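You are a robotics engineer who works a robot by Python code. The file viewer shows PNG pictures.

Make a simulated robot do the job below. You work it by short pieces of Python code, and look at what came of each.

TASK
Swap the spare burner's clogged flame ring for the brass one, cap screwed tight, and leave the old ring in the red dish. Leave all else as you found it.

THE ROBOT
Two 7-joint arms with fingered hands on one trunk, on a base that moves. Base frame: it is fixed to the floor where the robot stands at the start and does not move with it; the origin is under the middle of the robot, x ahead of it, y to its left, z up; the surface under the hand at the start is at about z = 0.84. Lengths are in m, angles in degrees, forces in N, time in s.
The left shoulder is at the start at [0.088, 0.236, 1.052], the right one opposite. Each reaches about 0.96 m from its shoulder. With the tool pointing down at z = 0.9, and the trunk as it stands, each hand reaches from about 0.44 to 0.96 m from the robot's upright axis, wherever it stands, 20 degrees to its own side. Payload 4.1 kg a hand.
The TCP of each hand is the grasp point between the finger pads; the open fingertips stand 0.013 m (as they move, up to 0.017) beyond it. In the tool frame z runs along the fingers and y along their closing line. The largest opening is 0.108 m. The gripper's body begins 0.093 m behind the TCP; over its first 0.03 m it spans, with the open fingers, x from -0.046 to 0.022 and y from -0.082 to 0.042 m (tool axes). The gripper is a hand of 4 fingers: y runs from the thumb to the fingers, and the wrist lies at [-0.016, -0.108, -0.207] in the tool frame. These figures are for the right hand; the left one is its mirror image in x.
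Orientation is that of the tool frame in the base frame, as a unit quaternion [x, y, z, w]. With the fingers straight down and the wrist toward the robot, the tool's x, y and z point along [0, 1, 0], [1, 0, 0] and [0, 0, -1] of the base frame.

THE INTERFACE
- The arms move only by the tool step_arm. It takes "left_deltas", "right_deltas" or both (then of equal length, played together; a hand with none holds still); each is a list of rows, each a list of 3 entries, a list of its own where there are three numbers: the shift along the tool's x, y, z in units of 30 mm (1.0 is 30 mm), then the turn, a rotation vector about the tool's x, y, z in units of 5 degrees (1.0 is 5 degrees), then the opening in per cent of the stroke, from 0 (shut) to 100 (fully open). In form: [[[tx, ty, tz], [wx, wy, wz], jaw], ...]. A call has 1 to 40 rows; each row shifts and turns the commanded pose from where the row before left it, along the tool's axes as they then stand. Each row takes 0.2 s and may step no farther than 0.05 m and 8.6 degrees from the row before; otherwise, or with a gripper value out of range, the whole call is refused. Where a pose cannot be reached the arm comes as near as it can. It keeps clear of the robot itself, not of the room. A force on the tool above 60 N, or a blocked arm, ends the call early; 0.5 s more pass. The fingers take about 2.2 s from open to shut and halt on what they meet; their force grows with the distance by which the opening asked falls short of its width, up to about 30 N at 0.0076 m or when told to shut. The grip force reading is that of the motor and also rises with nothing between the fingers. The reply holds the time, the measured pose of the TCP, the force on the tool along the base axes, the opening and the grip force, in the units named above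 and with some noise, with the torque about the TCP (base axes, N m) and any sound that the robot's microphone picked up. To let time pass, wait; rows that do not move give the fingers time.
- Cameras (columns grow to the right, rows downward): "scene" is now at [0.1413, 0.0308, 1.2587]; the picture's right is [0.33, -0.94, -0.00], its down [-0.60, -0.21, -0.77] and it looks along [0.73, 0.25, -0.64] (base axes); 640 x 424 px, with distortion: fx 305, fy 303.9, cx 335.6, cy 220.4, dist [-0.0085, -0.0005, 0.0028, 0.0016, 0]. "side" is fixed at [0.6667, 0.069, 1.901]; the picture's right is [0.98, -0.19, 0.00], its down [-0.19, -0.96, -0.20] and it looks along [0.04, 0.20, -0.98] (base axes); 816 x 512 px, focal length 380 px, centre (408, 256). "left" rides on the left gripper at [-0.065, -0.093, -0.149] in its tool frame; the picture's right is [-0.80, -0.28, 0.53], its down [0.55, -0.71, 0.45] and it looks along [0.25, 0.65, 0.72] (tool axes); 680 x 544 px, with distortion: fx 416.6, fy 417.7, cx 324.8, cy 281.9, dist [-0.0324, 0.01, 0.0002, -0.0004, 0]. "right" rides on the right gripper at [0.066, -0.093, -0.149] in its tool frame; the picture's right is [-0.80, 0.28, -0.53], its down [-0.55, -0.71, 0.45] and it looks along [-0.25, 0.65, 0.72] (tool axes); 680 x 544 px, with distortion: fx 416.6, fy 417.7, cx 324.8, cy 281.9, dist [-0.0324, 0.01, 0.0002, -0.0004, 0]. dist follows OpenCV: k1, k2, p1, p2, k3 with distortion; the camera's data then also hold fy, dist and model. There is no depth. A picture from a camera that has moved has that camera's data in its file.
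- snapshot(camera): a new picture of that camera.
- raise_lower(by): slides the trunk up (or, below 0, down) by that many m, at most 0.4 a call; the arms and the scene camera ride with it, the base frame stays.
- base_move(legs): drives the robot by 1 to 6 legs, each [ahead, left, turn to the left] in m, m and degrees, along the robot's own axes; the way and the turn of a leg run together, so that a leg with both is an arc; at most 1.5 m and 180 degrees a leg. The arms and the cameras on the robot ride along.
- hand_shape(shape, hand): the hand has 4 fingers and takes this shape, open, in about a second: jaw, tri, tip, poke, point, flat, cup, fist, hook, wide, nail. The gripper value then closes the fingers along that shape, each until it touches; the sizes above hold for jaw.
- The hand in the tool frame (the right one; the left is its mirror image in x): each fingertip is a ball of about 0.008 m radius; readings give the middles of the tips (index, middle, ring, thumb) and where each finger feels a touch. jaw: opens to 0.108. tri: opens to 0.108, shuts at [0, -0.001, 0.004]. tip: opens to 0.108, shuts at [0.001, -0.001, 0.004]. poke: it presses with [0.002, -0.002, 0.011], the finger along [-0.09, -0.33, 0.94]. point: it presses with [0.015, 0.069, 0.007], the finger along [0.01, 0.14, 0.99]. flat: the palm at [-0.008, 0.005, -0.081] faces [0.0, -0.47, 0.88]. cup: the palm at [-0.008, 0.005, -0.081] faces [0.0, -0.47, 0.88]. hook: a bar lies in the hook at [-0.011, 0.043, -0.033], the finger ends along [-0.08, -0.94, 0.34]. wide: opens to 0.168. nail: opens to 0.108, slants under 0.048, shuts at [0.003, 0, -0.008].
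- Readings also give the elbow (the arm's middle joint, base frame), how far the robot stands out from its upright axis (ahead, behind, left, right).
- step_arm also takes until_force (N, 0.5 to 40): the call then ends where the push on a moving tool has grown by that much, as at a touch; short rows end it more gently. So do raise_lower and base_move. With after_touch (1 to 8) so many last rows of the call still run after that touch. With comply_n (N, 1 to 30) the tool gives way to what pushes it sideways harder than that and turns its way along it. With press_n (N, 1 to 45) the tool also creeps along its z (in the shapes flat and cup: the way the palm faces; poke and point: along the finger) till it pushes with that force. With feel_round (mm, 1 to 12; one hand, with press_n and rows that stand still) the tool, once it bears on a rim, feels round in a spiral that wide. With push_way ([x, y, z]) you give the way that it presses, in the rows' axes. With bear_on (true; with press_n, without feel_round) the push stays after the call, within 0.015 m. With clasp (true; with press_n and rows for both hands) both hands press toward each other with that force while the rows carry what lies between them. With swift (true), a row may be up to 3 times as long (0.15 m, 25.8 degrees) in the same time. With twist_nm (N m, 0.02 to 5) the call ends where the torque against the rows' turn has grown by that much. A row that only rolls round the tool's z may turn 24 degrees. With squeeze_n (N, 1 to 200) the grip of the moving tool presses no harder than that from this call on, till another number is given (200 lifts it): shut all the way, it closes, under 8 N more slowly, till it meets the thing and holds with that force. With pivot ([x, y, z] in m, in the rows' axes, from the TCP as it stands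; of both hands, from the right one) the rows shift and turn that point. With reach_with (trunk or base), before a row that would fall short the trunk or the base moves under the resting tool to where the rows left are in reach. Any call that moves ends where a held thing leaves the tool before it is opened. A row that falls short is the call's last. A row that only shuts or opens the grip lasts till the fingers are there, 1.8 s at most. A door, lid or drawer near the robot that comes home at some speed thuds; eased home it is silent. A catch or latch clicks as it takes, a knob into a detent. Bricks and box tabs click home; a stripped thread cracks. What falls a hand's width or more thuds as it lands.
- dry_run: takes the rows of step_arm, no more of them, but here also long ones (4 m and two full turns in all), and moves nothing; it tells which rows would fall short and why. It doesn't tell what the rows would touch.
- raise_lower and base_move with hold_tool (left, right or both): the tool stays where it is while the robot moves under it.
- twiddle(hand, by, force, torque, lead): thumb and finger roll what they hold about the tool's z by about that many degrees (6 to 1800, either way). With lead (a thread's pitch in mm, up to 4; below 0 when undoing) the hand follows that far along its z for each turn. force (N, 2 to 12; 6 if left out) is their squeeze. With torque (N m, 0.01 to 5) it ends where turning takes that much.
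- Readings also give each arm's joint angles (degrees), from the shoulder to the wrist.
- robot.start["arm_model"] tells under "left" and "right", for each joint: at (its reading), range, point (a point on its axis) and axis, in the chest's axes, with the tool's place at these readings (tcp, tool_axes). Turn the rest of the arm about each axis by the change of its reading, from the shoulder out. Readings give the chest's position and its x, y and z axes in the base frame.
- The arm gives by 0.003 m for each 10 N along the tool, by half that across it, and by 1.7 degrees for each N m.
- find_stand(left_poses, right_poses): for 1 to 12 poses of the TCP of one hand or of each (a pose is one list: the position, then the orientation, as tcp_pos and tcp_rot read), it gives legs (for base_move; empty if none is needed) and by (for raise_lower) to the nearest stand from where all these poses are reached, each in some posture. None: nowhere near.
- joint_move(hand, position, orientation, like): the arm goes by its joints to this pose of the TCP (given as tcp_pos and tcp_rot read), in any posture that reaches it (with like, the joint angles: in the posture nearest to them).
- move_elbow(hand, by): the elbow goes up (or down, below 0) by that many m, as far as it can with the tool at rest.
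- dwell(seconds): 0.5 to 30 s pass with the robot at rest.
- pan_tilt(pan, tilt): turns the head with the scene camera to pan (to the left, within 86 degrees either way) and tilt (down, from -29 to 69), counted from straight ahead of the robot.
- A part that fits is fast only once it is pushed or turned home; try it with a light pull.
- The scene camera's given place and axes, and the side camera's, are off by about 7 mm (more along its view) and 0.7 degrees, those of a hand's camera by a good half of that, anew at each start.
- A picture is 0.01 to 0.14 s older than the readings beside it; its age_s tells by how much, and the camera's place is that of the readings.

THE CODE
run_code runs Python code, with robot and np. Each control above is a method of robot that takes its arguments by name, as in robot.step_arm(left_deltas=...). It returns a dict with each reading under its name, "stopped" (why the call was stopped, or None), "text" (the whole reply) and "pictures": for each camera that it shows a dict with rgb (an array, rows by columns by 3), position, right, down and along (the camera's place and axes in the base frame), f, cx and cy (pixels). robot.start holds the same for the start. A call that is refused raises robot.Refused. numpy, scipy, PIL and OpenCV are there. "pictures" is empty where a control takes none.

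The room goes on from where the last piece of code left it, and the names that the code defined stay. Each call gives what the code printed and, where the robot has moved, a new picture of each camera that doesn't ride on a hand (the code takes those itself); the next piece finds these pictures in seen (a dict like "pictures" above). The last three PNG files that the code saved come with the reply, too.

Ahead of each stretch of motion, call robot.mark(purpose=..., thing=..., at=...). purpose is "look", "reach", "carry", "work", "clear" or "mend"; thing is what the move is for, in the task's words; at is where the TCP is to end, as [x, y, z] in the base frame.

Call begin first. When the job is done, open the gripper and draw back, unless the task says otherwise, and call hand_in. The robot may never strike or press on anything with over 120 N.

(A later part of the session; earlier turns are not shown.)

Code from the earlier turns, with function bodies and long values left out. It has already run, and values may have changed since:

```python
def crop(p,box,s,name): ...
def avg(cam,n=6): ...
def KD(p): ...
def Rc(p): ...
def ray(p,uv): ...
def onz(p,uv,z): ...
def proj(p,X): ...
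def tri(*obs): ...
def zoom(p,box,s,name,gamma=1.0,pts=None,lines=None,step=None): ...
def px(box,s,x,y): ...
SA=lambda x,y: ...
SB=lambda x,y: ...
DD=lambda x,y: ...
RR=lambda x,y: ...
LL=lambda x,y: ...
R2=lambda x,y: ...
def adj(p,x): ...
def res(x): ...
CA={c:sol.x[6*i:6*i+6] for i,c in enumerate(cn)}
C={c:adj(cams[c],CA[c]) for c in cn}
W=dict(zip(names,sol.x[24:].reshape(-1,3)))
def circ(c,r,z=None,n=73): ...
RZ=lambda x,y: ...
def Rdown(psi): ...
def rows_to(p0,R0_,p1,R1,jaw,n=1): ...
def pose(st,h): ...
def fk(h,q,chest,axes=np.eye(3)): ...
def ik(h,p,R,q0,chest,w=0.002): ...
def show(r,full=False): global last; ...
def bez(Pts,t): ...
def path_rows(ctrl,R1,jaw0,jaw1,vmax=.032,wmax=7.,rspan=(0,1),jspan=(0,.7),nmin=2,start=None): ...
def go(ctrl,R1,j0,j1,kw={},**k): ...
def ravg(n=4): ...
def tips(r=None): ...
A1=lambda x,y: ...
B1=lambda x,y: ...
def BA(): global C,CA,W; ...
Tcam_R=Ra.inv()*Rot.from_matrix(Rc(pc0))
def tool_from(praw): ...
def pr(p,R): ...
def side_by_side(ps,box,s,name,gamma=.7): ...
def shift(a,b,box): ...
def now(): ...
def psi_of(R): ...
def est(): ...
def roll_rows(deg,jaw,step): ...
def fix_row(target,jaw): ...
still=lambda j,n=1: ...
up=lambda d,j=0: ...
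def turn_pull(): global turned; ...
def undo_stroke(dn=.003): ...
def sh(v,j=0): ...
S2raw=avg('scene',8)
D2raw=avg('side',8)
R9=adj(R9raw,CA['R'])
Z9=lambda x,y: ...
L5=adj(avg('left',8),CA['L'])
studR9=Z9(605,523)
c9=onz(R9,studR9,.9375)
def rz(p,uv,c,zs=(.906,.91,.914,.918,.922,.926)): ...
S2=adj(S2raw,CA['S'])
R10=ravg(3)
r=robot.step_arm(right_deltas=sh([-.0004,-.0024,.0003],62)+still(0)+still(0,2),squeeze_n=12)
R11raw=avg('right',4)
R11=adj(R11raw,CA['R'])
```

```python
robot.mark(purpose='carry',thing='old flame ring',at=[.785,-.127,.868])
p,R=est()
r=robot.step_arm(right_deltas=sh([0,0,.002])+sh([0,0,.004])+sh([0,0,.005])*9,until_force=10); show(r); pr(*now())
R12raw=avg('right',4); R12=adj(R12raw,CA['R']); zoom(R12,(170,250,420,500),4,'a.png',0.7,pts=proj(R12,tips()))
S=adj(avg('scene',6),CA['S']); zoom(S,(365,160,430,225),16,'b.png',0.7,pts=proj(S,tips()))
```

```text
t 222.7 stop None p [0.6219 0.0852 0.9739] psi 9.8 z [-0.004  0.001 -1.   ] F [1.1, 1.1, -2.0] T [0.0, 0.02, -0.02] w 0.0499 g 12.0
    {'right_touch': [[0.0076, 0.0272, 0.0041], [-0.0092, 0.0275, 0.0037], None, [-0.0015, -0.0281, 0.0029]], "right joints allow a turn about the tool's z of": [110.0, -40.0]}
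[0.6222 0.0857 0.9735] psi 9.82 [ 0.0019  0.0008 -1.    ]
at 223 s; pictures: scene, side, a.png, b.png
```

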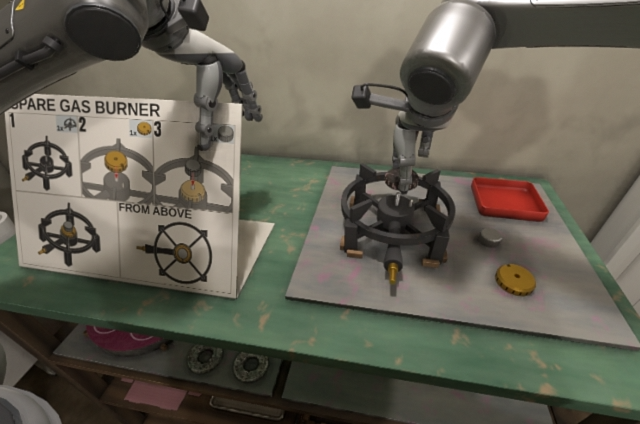

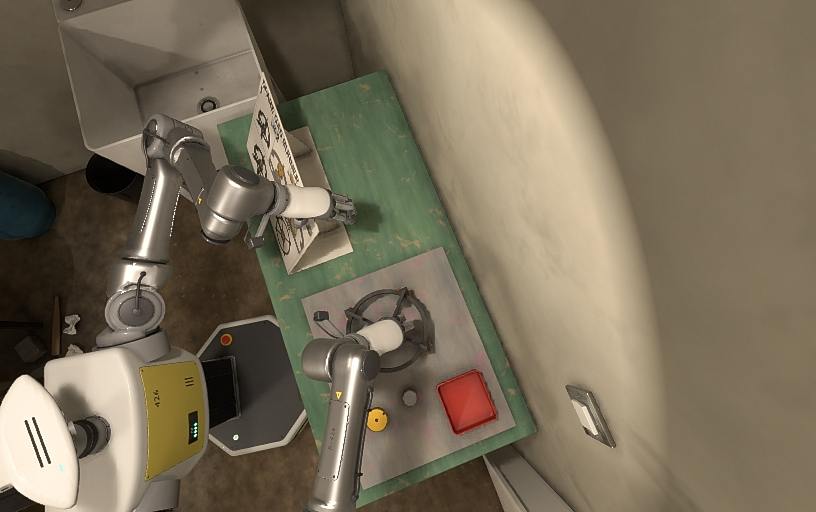

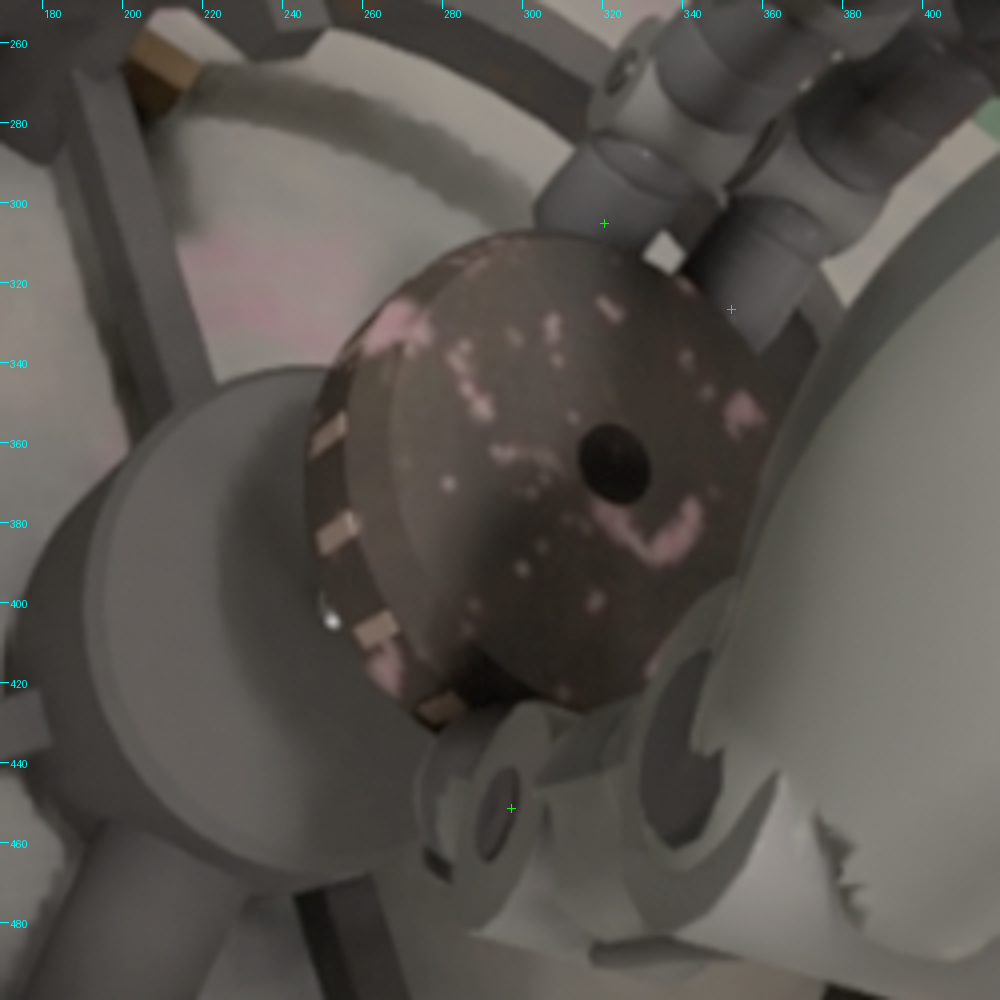

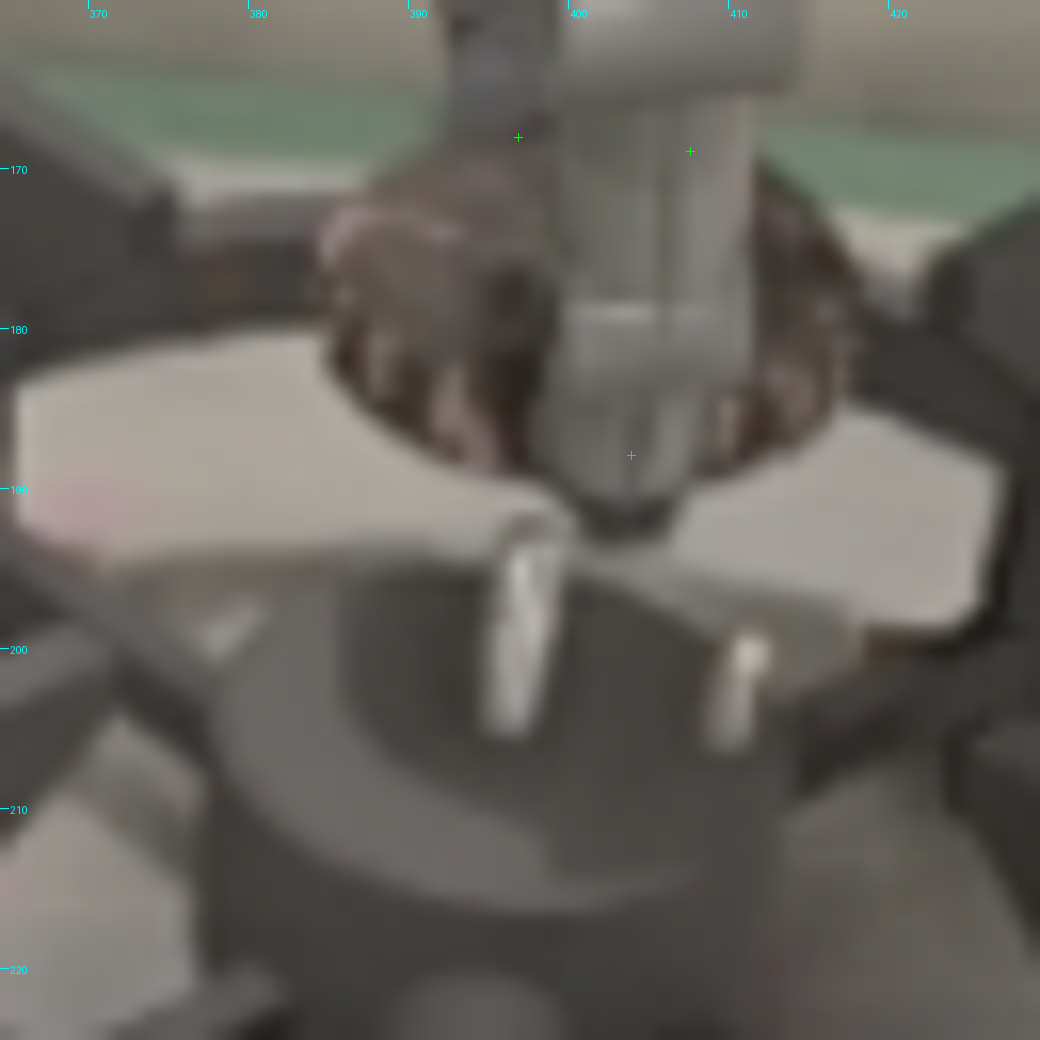

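```python
CR0=C['R']
ax=np.radians(9.8); ex=np.array([np.cos(ax),np.sin(ax),0]); ey=np.array([-np.sin(ax),np.cos(ax),0])
dc=np.mean([W[k] for k in('dishNL','dishFL','dishFR','dishNR')],0); print(dc)
for n,q in [('near in',(600,735)),('near in',(830,845)),('left in',(560,660)),('left in',(630,510)),('far',(720,495)),('far',(900,603)),('right in',(940,690)),('right in',(902,840))]:
    X=onz(CR0,RR(*q),.878)-dc; print(n,round(X@ex,4),round(X@ey,4))
# finger joints in the tool frame
Tc=adj(dict(R11raw,position=np.array([.0657,-.0932,-.1494]),right=Tcam_R.as_matrix()[:,0],down=Tcam_R.as_matrix()[:,1],along=Tcam_R.as_matrix()[:,2]),CA['R'])
def onx(p,uv,x):
    o,d=ray(p,uv); return o+d*(x-o[0])/d[0]
Q=lambda x,y:px((210,250),4,x,y)
print('index joint',onx(Tc,Q(462,72),.017),'index outer',onx(Tc,Q(470,25),.017),'thumb joint',onx(Tc,Q(338,812),.007),'thumb outer',onx(Tc,Q(315,932),.007))
print('hole in tool',onz(Tc,px((170,250),4,615,464),-.0035))
S3=adj(avg('scene',6),CA['S'])
zoom(R12,(0,0,680,544),1.6,'a.png',0.7)
```

```text
[ 0.785  -0.1271  0.8778]
near in -0.058 0.0418
near in -0.0574 -0.0364
left in -0.0394 0.0612
left in 0.0313 0.0623
far 0.0601 0.0375
far 0.0581 -0.0378
right in 0.0281 -0.0615
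right in -0.0425 -0.0602
index joint [ 0.017   0.0464 -0.004 ] index outer [0.017  0.0582 0.0004] thumb joint [ 0.007  -0.0432 -0.0181] thumb outer [ 0.007  -0.0532 -0.0214]
hole in tool [ 0.0008 -0.0002 -0.0035]
at 223 s; pictures: a.png
```

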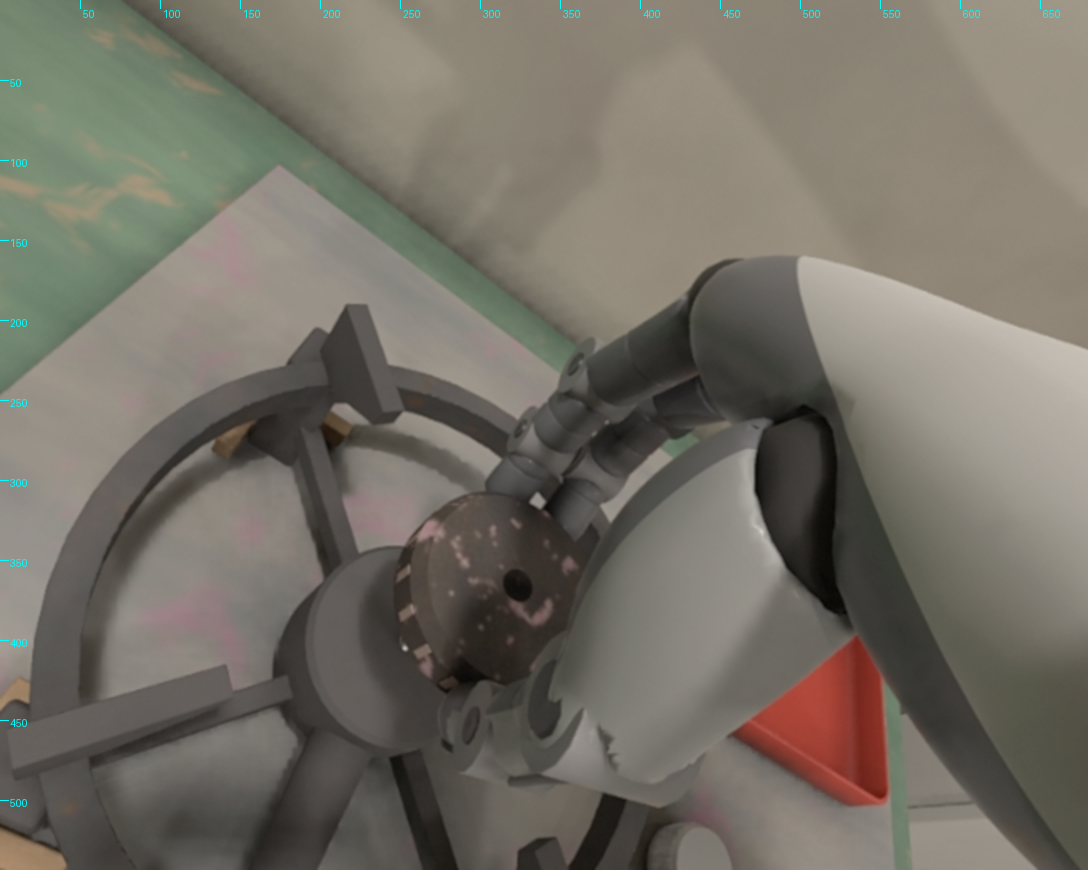

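```python
rows=path_rows([[.64,.06,1.01],[.7793,-.123,1.03],[.7793,-.123,.97],[.7793,-.123,.895]],Rdown(-35),0,0,start=est(),vmax=.03,rspan=(0,.85))
print(path_rows.tr); d=robot.dry_run(right_deltas=rows); print(d['text'])
if 'every row is in reach' in d['text']:
    r=robot.step_arm(right_deltas=rows); show(r); pr(*now())
    R13=ravg(3); zoom(R13,(0,0,680,544),1.6,'a.png',0.7)
```

```text
[[ 0.6237  0.0831  0.9764]
 [ 0.6297  0.075   0.9828]
 [ 0.6407  0.0601  0.99  ]
 [ 0.6568  0.0388  0.9966]
 [ 0.6745  0.0152  1.0011]
 [ 0.6924 -0.0085  1.0033]
 [ 0.7104 -0.0323  1.0031]
 [ 0.7283 -0.0559  1.0001]
 [ 0.7458 -0.0789  0.9929]
 [ 0.7618 -0.0999  0.9793]
 [ 0.7735 -0.1153  0.957 ]
 [ 0.7783 -0.1217  0.9307]
 [ 0.7792 -0.1229  0.9109]
 [ 0.7793 -0.123   0.899 ]
 [ 0.7793 -0.123   0.895 ]]
every row is in reach
right fingertips at the last pose, as now bent (base frame): [[0.812, -0.13, 0.891], [0.801, -0.147, 0.891], [0.761, -0.14, 0.966], [0.75, -0.103, 0.892]]
t 226.2 stop None p [ 0.7788 -0.1193  0.8959] psi -34.5 z [ 0.001  0.003 -1.   ] F [0.0, 0.4, -1.2] T [0.0, 0.02, 0.01] w 0.0495 g 12.7
    {'right_touch': [[0.0082, 0.0265, 0.0038], [-0.0091, 0.0271, 0.0042], None, [-0.0013, -0.0276, 0.0028]], "right joints allow a turn about the tool's z of": [60.0, -60.0]}
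[ 0.7791 -0.1183  0.8956] psi -34.51 [ 0.0027 -0.0024 -1.    ]
at 226 s; pictures: scene, side, a.png
```

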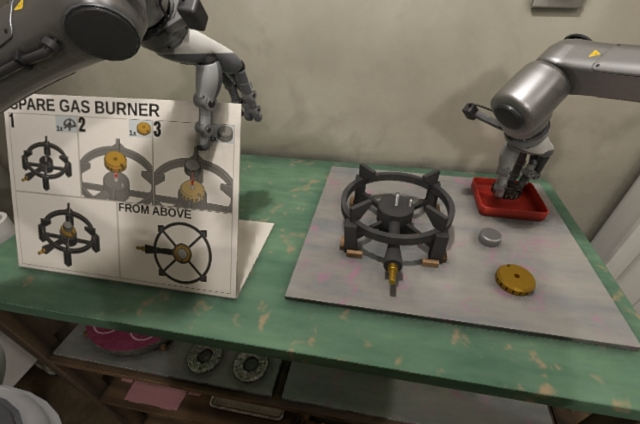

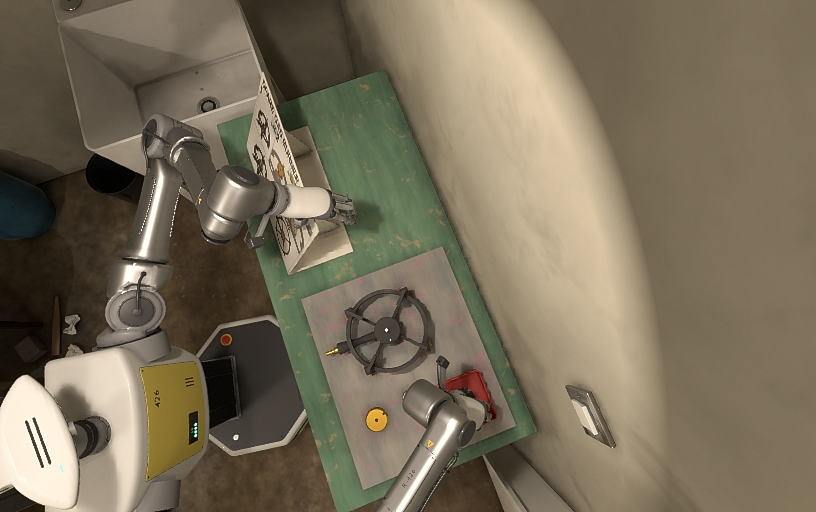

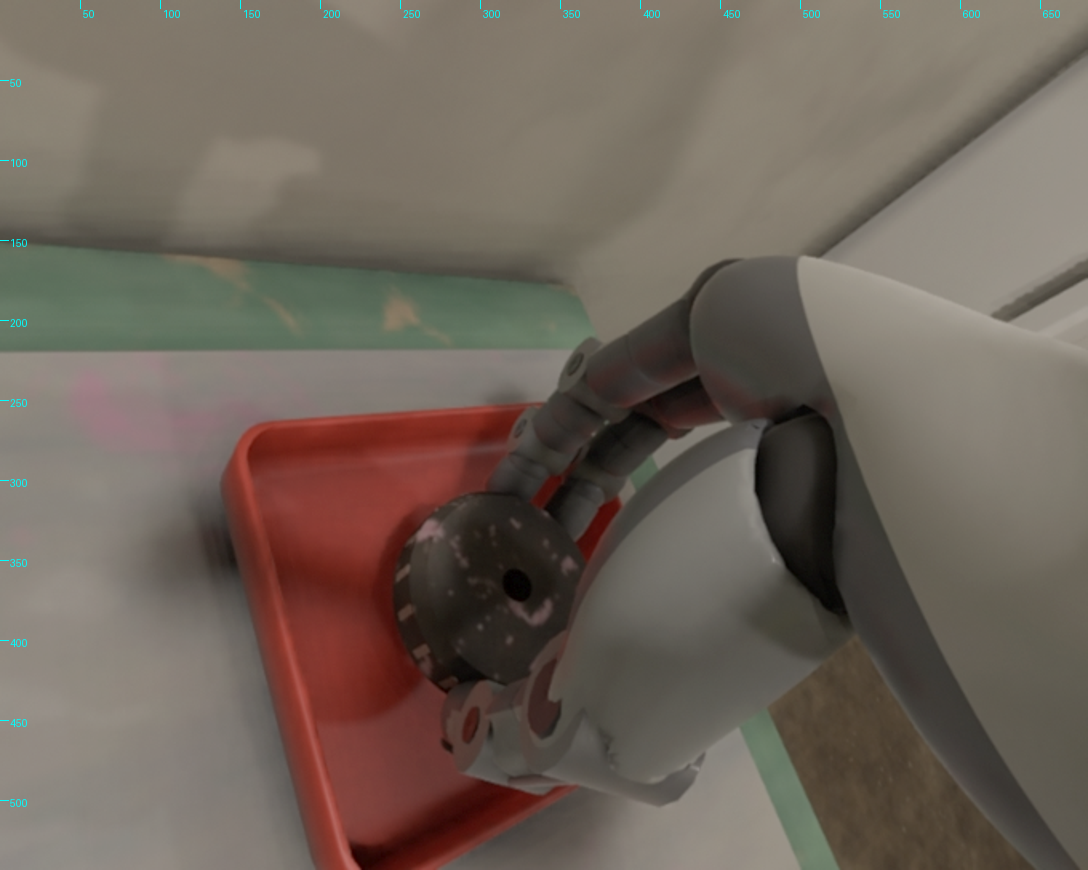

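```python
S4raw=avg('scene',10); D4raw=avg('side',10); L6raw=avg('left',6)
p,R=est()
d=np.array([.7795,-.1245,.884])-p
r=robot.step_arm(right_deltas=sh(d/3)*3+sh([0,0,-.004])*2+sh([0,0,-.002])*7,until_force=2.5); show(r); pr(*now())
R13=ravg(3); zoom(R13,(100,200,500,544),2.6,'a.png',0.7)
zoom(adj(S4raw,CA['S']),(372,178,420,222),20,'b.png',0.7)
zoom(adj(D4raw,CA['D']),(368,312,406,348),22,'c.png',0.7)
```

```text
t 228.7 stop stopped in row 10 (right hand): the force on the tool changed by as much as was asked; the commanded pose now lies on the row's line, as far along as the tool got p [ 0.781  -0.1256  0.8695] psi -34.5 z [ 0.002  0.001 -1.   ] F [0.8, -0.2, 0.1] T [0.01, -0.05, -0.01] w 0.0495 g 11.8
    {'right_touch': [[0.0087, 0.0269, 0.0039], [-0.0093, 0.0269, 0.0041], None, [-0.0028, -0.0283, 0.0037]], "right joints allow a turn about the tool's z of": [60.0, -60.0], 'stopped in row 10 (right hand)': "the force on the tool changed by as much as was asked; the commanded pose now lies on the row's line, as far along as the tool got"}
[ 0.781  -0.1261  0.8681] psi -34.59 [ 0.0037 -0.001  -1.    ]
at 229 s; pictures: scene, side, a.png, b.png, c.png
```

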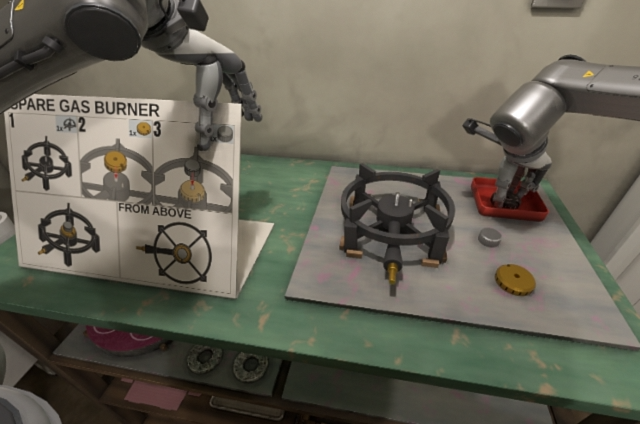

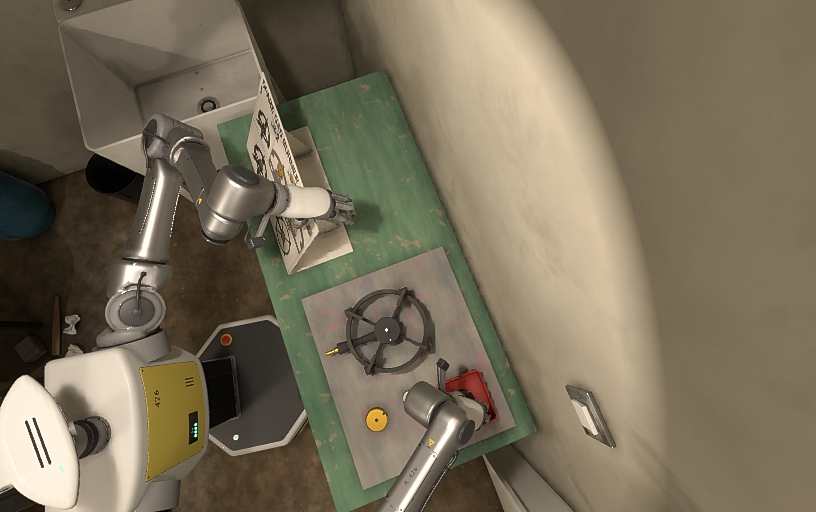

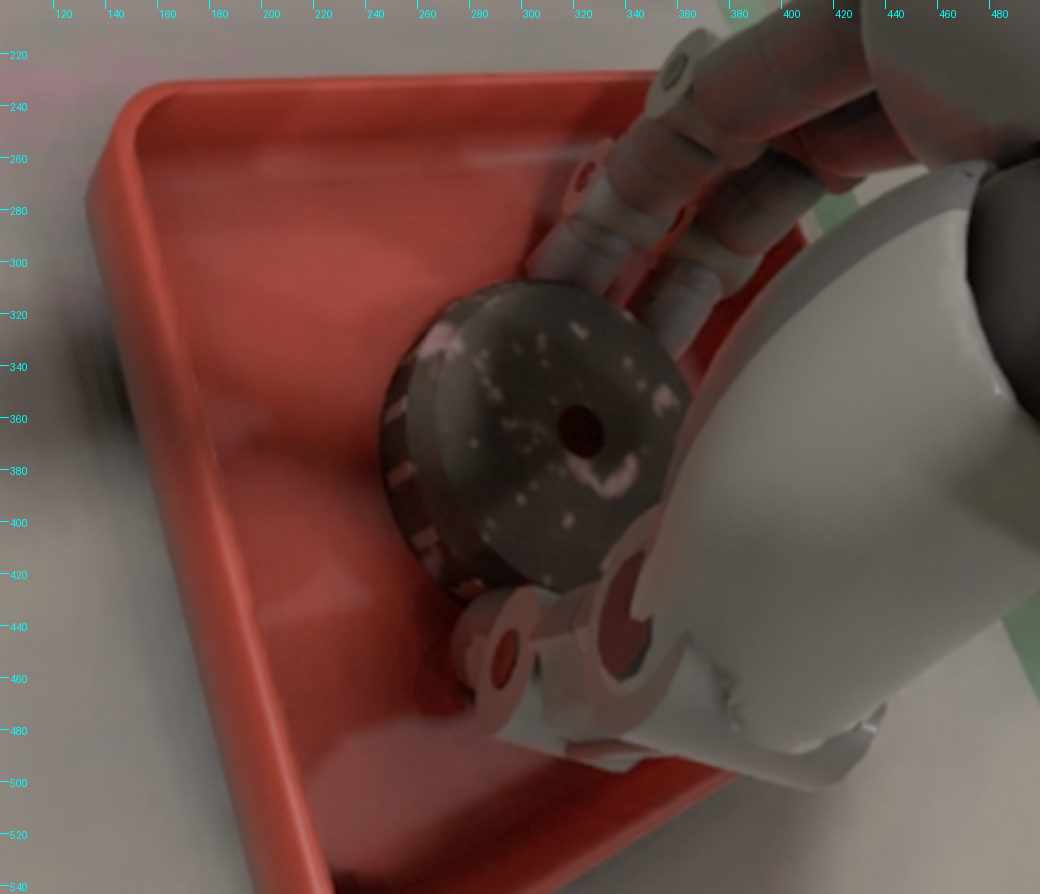

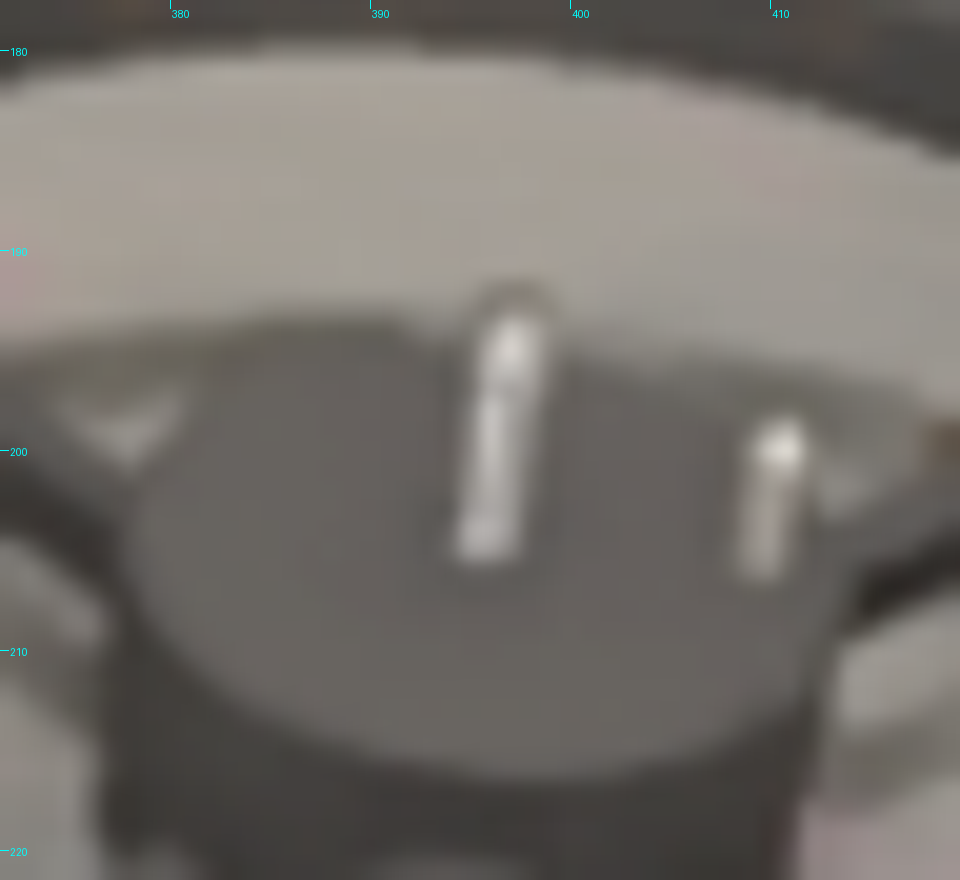

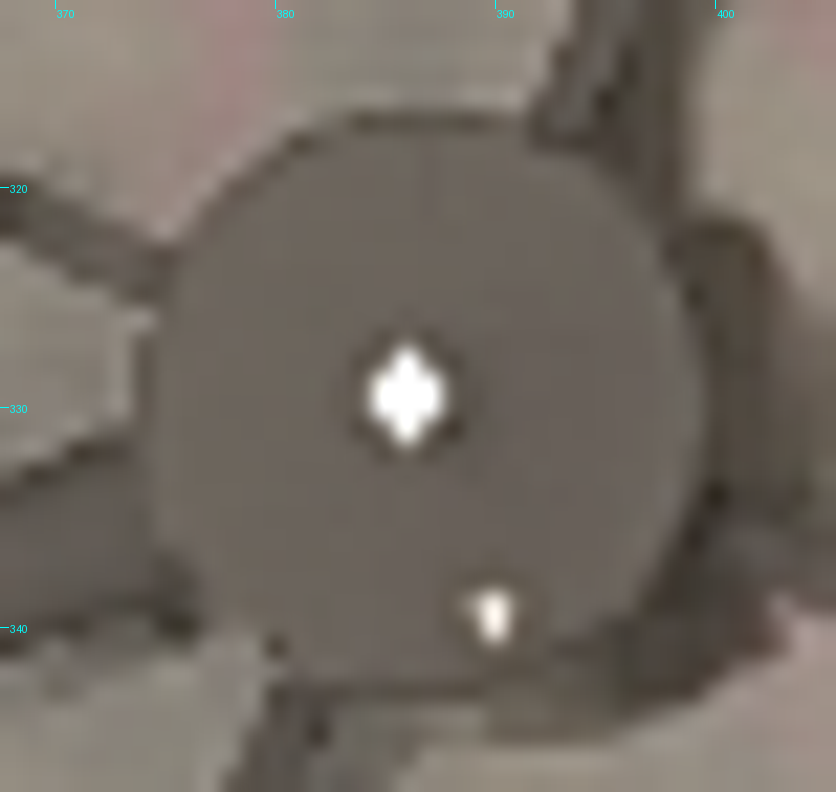

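```python
robot.mark(purpose='clear',thing='old flame ring',at=[.781,-.126,.92])
r=robot.step_arm(right_deltas=still(57)); show(r)
B=W['brass']
robot.mark(purpose='reach',thing='brass flame ring',at=[float(B[0]),float(B[1]),.865])
p,R=est()
rows=path_rows([[p[0],p[1],.95],[p[0],p[1],1.0],[.60,-.1264,.97],[B[0],B[1],.96],[B[0],B[1],.905]],Rdown(29.4),57,72,start=(p,R),vmax=.03,rspan=(.22,.95),jspan=(.3,.7))
print(path_rows.tr); d=robot.dry_run(right_deltas=rows); print(d['text'])
if 'every row is in reach' in d['text']:
    r=robot.step_arm(right_deltas=rows); show(r); pr(*now())
    R14raw=avg('right',5); R14=adj(R14raw,CA['R']); zoom(R14,(190,280,380,490),5.5,'a.png',0.8,lines=[proj(R14,circ(B,.0263)),proj(R14,circ(B,.0046))],pts=proj(R14,tips()))
```

```text
t 230.2 stop None p [ 0.7797 -0.1265  0.8695] psi -34.5 z [ 0.001  0.003 -1.   ] F [0.0, 0.1, 0.1] T [0.01, -0.01, 0.02] w 0.0615 g 0.1
    {'left_mean force': [0.07, -0.15, 0.09], 'right_mean force': [0.17, -0.18, 0.06], "right joints allow a turn about the tool's z of": [60.0, -60.0]}
[[ 0.7794 -0.1268  0.8719]
 [ 0.7794 -0.1267  0.8809]
 [ 0.7789 -0.1267  0.8959]
 [ 0.7759 -0.1267  0.9167]
 [ 0.7655 -0.1267  0.9396]
 [ 0.7462 -0.1267  0.9561]
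 [ 0.7223 -0.1266  0.965 ]
 [ 0.6971 -0.1266  0.9688]
 [ 0.6715 -0.1266  0.9694]
 [ 0.6461 -0.1265  0.9674]
 [ 0.6209 -0.1265  0.9631]
 [ 0.5963 -0.1264  0.9562]
 [ 0.5735 -0.1264  0.9452]
 [ 0.5584 -0.1264  0.9308]
 [ 0.5527 -0.1264  0.9169]
 [ 0.5516 -0.1264  0.908 ]
 [ 0.5516 -0.1264  0.905 ]]
every row is in reach
right fingertips at the last pose, as now bent (base frame): [[0.581, -0.098, 0.901], [0.59, -0.115, 0.901], [0.559, -0.152, 0.966], [0.52, -0.147, 0.902]]
t 234.0 stop None p [ 0.553  -0.1268  0.9058] psi 29.3 z [-0.001  0.003 -1.   ] F [-0.1, -0.1, 0.1] T [0.01, 0.02, 0.02] w 0.0778 g 0.0
    {"right joints allow a turn about the tool's z of": [340.0, -20.0]}
[ 0.5523 -0.126   0.9061] psi 29.22 [ 0.0031  0.0008 -1.    ]
at 234 s; pictures: scene, side, a.png
```

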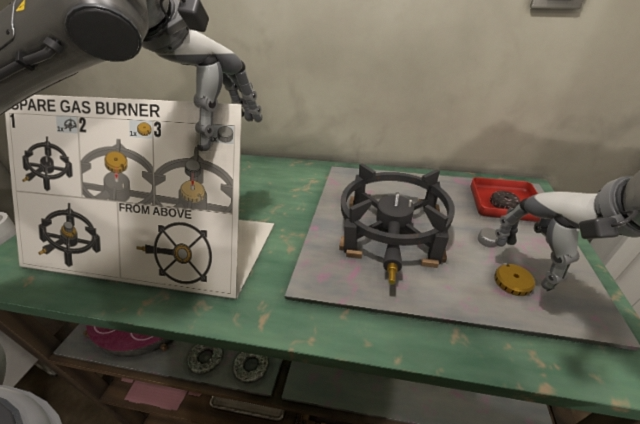

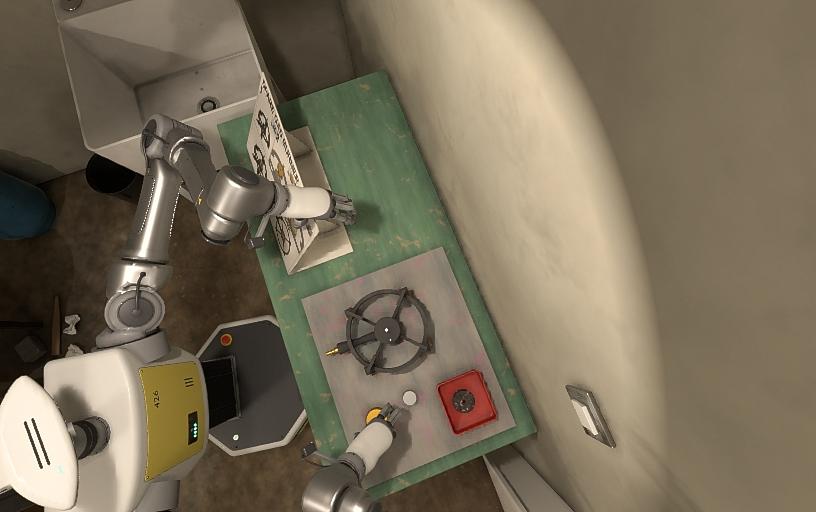

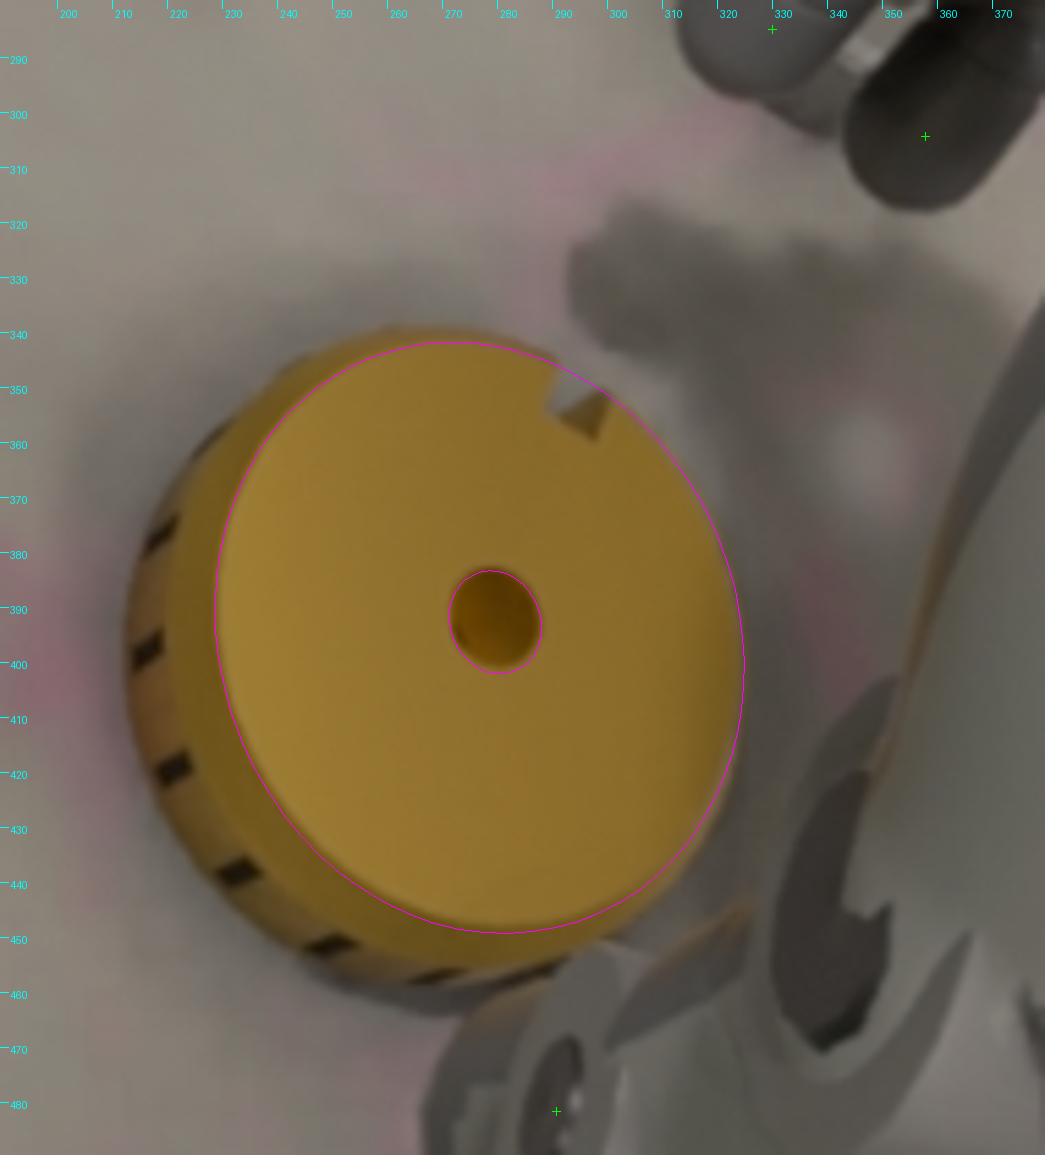

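```python
Z=lambda x,y:px((190,280),5.5,x,y)
h=onz(R14,Z(495,618),B[2]); n1=onz(R14,Z(545,406),B[2]); n2=onz(R14,Z(597,440),B[2]); d=(n1+n2)/2-h
print(h,np.degrees(np.arctan2(d[1],d[0])),np.linalg.norm(d),np.linalg.norm(n1-n2))
r=go([[h[0],h[1],.885],[h[0],h[1],.8657]],Rdown(29.4),72,68,start=est(),kw=dict(until_force=3),vmax=.008); pr(*now()); print(tips())
R15=ravg(3); zoom(R15,(210,250,420,500),4,'a.png',0.7,pts=proj(R15,tips()))
```

```text
[ 0.5517 -0.126   0.8684] 29.92599988559697 0.021126980444983106 0.0061527760790615
t 236.9 stop None p [ 0.552  -0.1262  0.8653] psi 29.3 z [ 0.002  0.003 -1.   ] F [1.1, -1.1, 2.6] T [0.04, -0.09, -0.04] w 0.0749 g 0.1
    {'right_touch': [None, [-0.0129, 0.0439, 0.0129], None, None], "right joints allow a turn about the tool's z of": [330.0, -20.0]}
[ 0.553  -0.126   0.8641] psi 29.15 [ 0.0035  0.0016 -1.    ]
[[ 0.5867 -0.0959  0.8617]
 [ 0.5947 -0.1136  0.8614]
 [ 0.5592 -0.1534  0.9252]
 [ 0.5152 -0.1531  0.8617]]
at 237 s; pictures: scene, side, a.png
```

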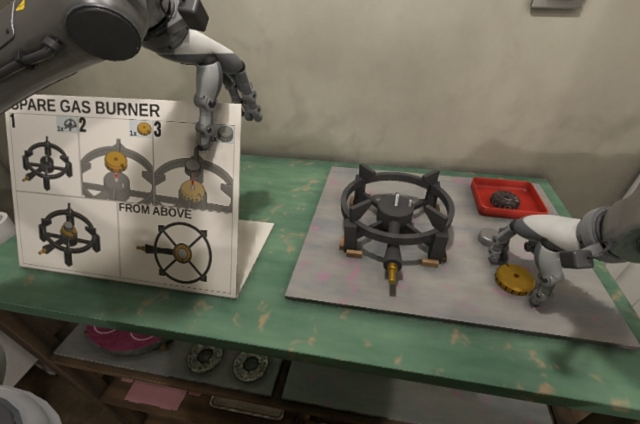

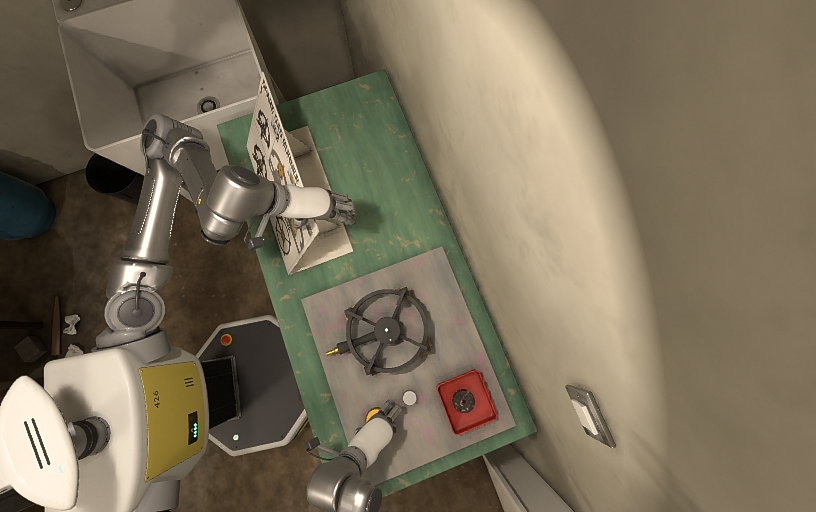

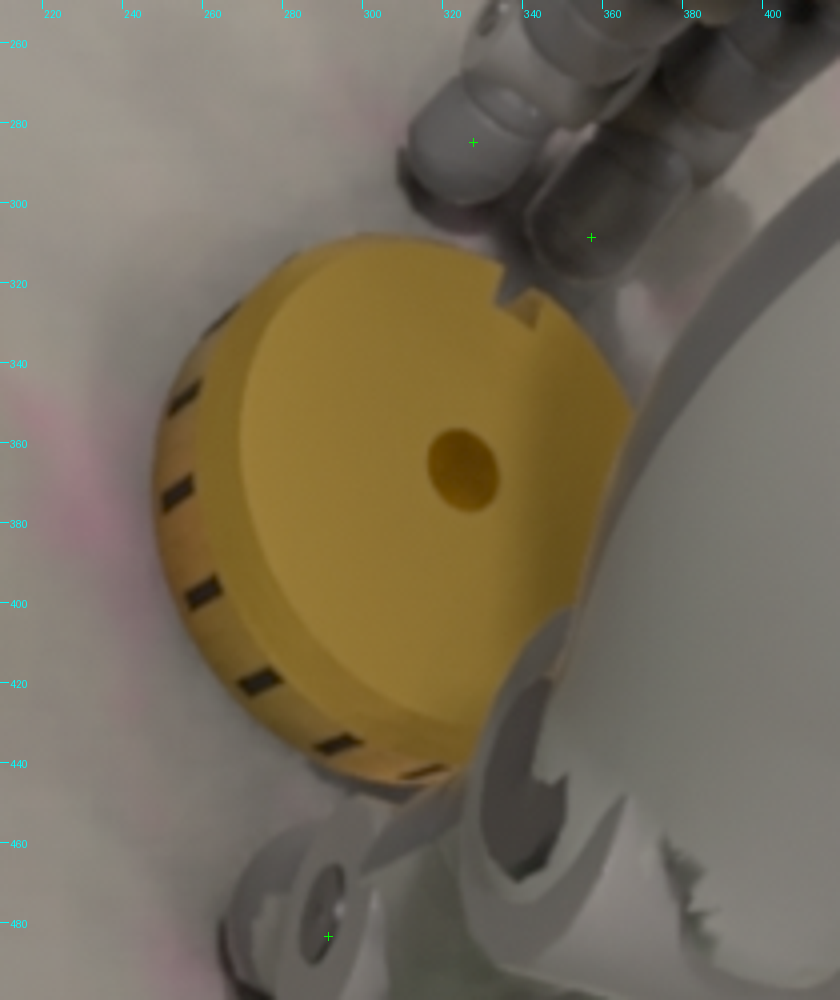

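```python
p,R=est()
r=robot.step_arm(right_deltas=sh([0,0,.0015],62)+still(0)+still(0,2),squeeze_n=14); show(r); pr(*now()); print(r['right_fingertips'])
R16raw=avg('right',5); R16=adj(R16raw,CA['R']); zoom(R16,(235,285,385,455),7,'a.png',0.7,pts=proj(R16,tips()))
```

```text
t 238.6 stop None p [ 0.5522 -0.1248  0.8654] psi 29.3 z [-0.001  0.003 -1.   ] F [-0.2, 0.4, 0.2] T [0.01, 0.05, 0.03] w 0.0502 g 13.7
    {'left_mean force': [-0.11, -0.18, 0.09], 'right_mean force': [0.41, 0.36, 0.12], 'right_touch': [[0.0078, 0.0288, 0.004], [-0.0074, 0.0298, 0.004], None, [-0.0009, -0.0271, 0.0029]], "right joints allow a turn about the tool's z of": [330.0, -20.0]}
[ 0.5518 -0.1239  0.8662] psi 29.15 [ 0.0023  0.0026 -1.    ]
[[0.0096, 0.0336, 0.0031], [-0.01, 0.0333, 0.0046], [-0.0271, -0.0055, -0.0699], [-0.0028, -0.0317, 0.0035]]
at 239 s; pictures: scene, side, a.png
```

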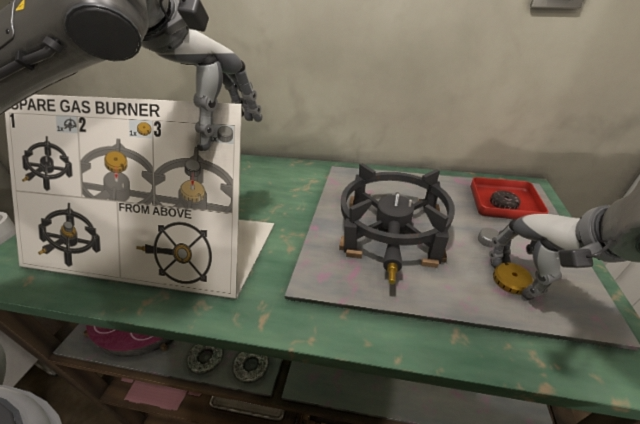

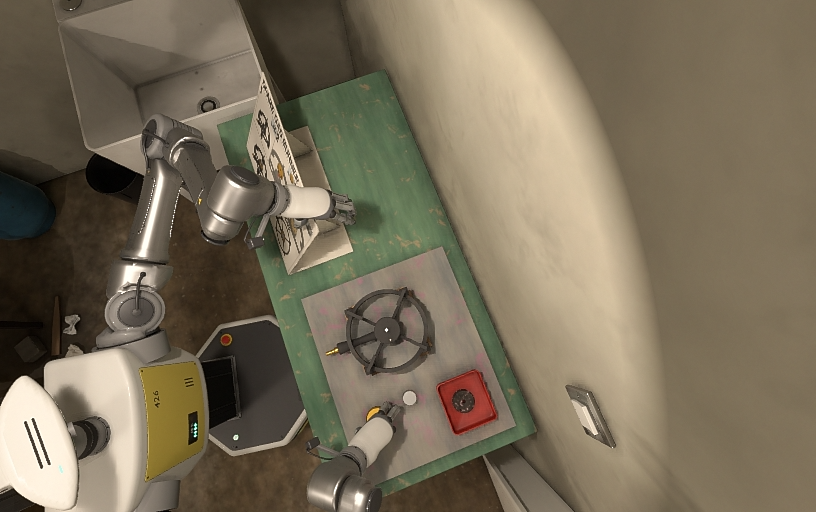

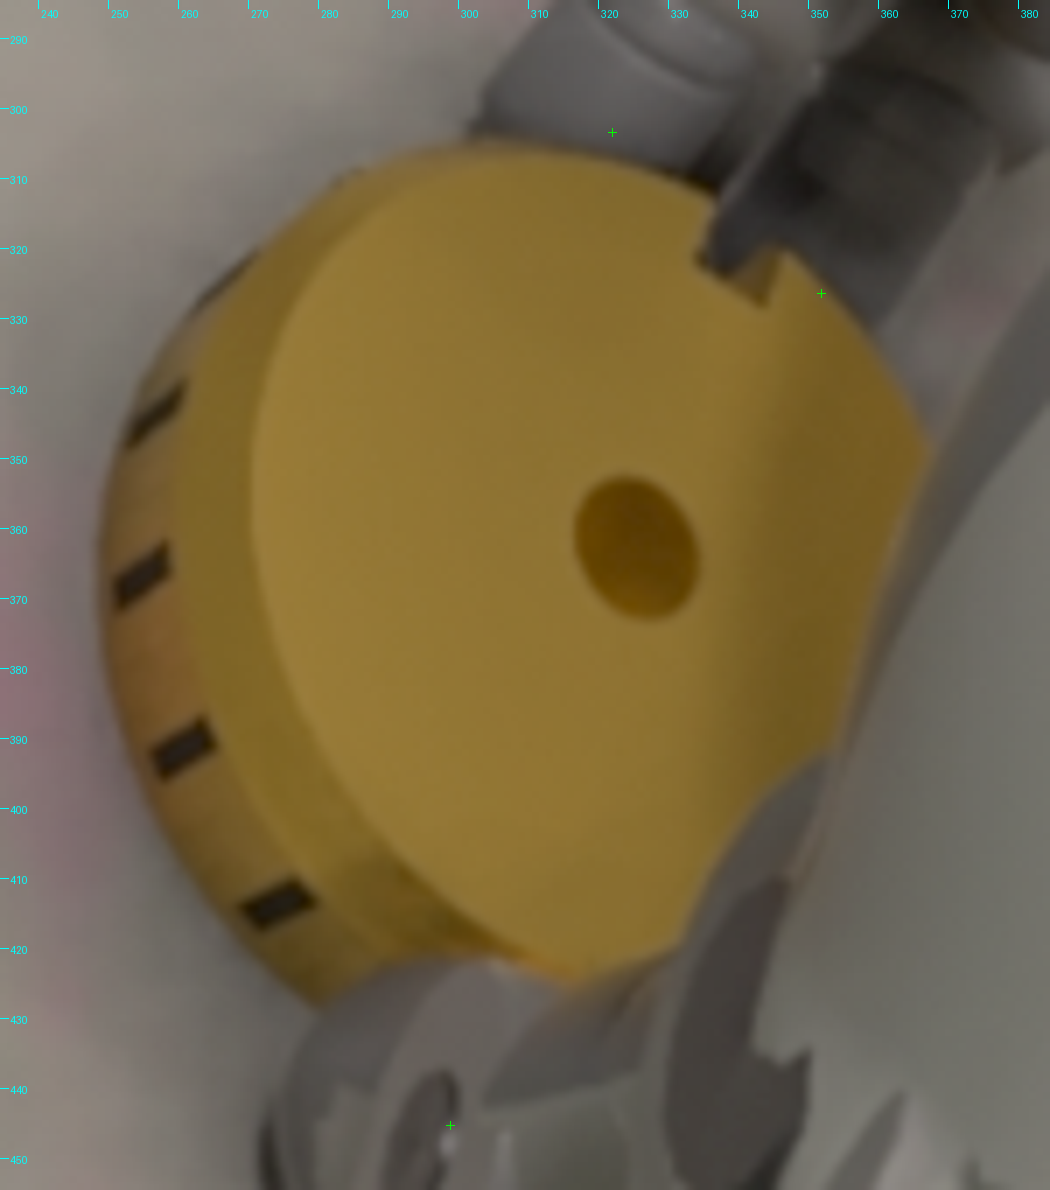

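```python
Z=lambda x,y:px((235,285),7,x,y)
def inhand(hq,n1q,n2q,z=-.0026):
    h=onz(Tc,hq,z); n1=onz(Tc,n1q,z); n2=onz(Tc,n2q,z); d=(n1+n2)/2-h
    print('hole',h,'notch angle from y toward x %.2f'%np.degrees(np.arctan2(d[0],d[1])),np.linalg.norm(d),np.linalg.norm(n1-n2)); return h,np.degrees(np.arctan2(d[0],d[1]))
hT,aT=inhand(Z(636,548),Z(694,263),Z(765,309))
S4=adj(S4raw,CA['S']); D4=adj(D4raw,CA['D'])
sS=lambda x,y:px((372,178),20,x,y); sD=lambda x,y:px((368,312),22,x,y)
pinX=tri((R9,Z9(780,690)),(S4,sS(783,430)),(D4,sD(493,612))); stX=tri((R9,studR9),(S4,sS(515,300)),(D4,sD(407,396)))
print(pinX,stX); d=pinX[0]-stX[0]; print(np.degrees(np.arctan2(d[1],d[0])),np.hypot(*d[:2]))
for zp in(.924,.925,.926):
    d=onz(R9,Z9(780,690),zp)-onz(R9,studR9,.9385); print('R9',zp,np.degrees(np.arctan2(d[1],d[0])),np.hypot(*d[:2]))
d=onz(D4,sD(493,612),.925)-onz(D4,sD(407,396),.9385); print('D',np.degrees(np.arctan2(d[1],d[0])),np.hypot(*d[:2]))
d=onz(S4,sS(760,570),.9105)-onz(S4,sS(487,542),.9105); print('S base',np.degrees(np.arctan2(d[1],d[0])),np.hypot(*d[:2]))
zoom(R12,(0,170,280,500),3.4,'a.png',0.7,pts=proj(R12,[W[k] for k in ('prFLo','prFLi','prNLo','prNLi')]))
for a,b in(('prFLo','prFLi'),('prNLo','prNLi')):
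    d=W[a]-W['cap']; print(a,np.degrees(np.arctan2(d[1],d[0])))
```

```text
hole [-0.0001  0.002  -0.0026] notch angle from y toward x -0.72 0.020799048086442885 0.0058792524083510385
(array([0.6253, 0.0638, 0.9259]), [0.0004, 0.0001, 0.0005]) (array([0.6207, 0.0891, 0.9378]), [0.0003, 0.0001, 0.0004])
-79.77797798473266 0.025715282561659038
R9 0.924 -77.61127613537047 0.02673468821938855
R9 0.925 -78.49582603215862 0.02628039945243658
R9 0.926 -79.41126768854238 0.025832593809844796
D -79.88894285389901 0.02575892846096917
S base -80.84549584303905 0.02515739831964571
prFLo 54.50025779968769
prNLo 144.94896696856014
at 239 s; pictures: a.png
```

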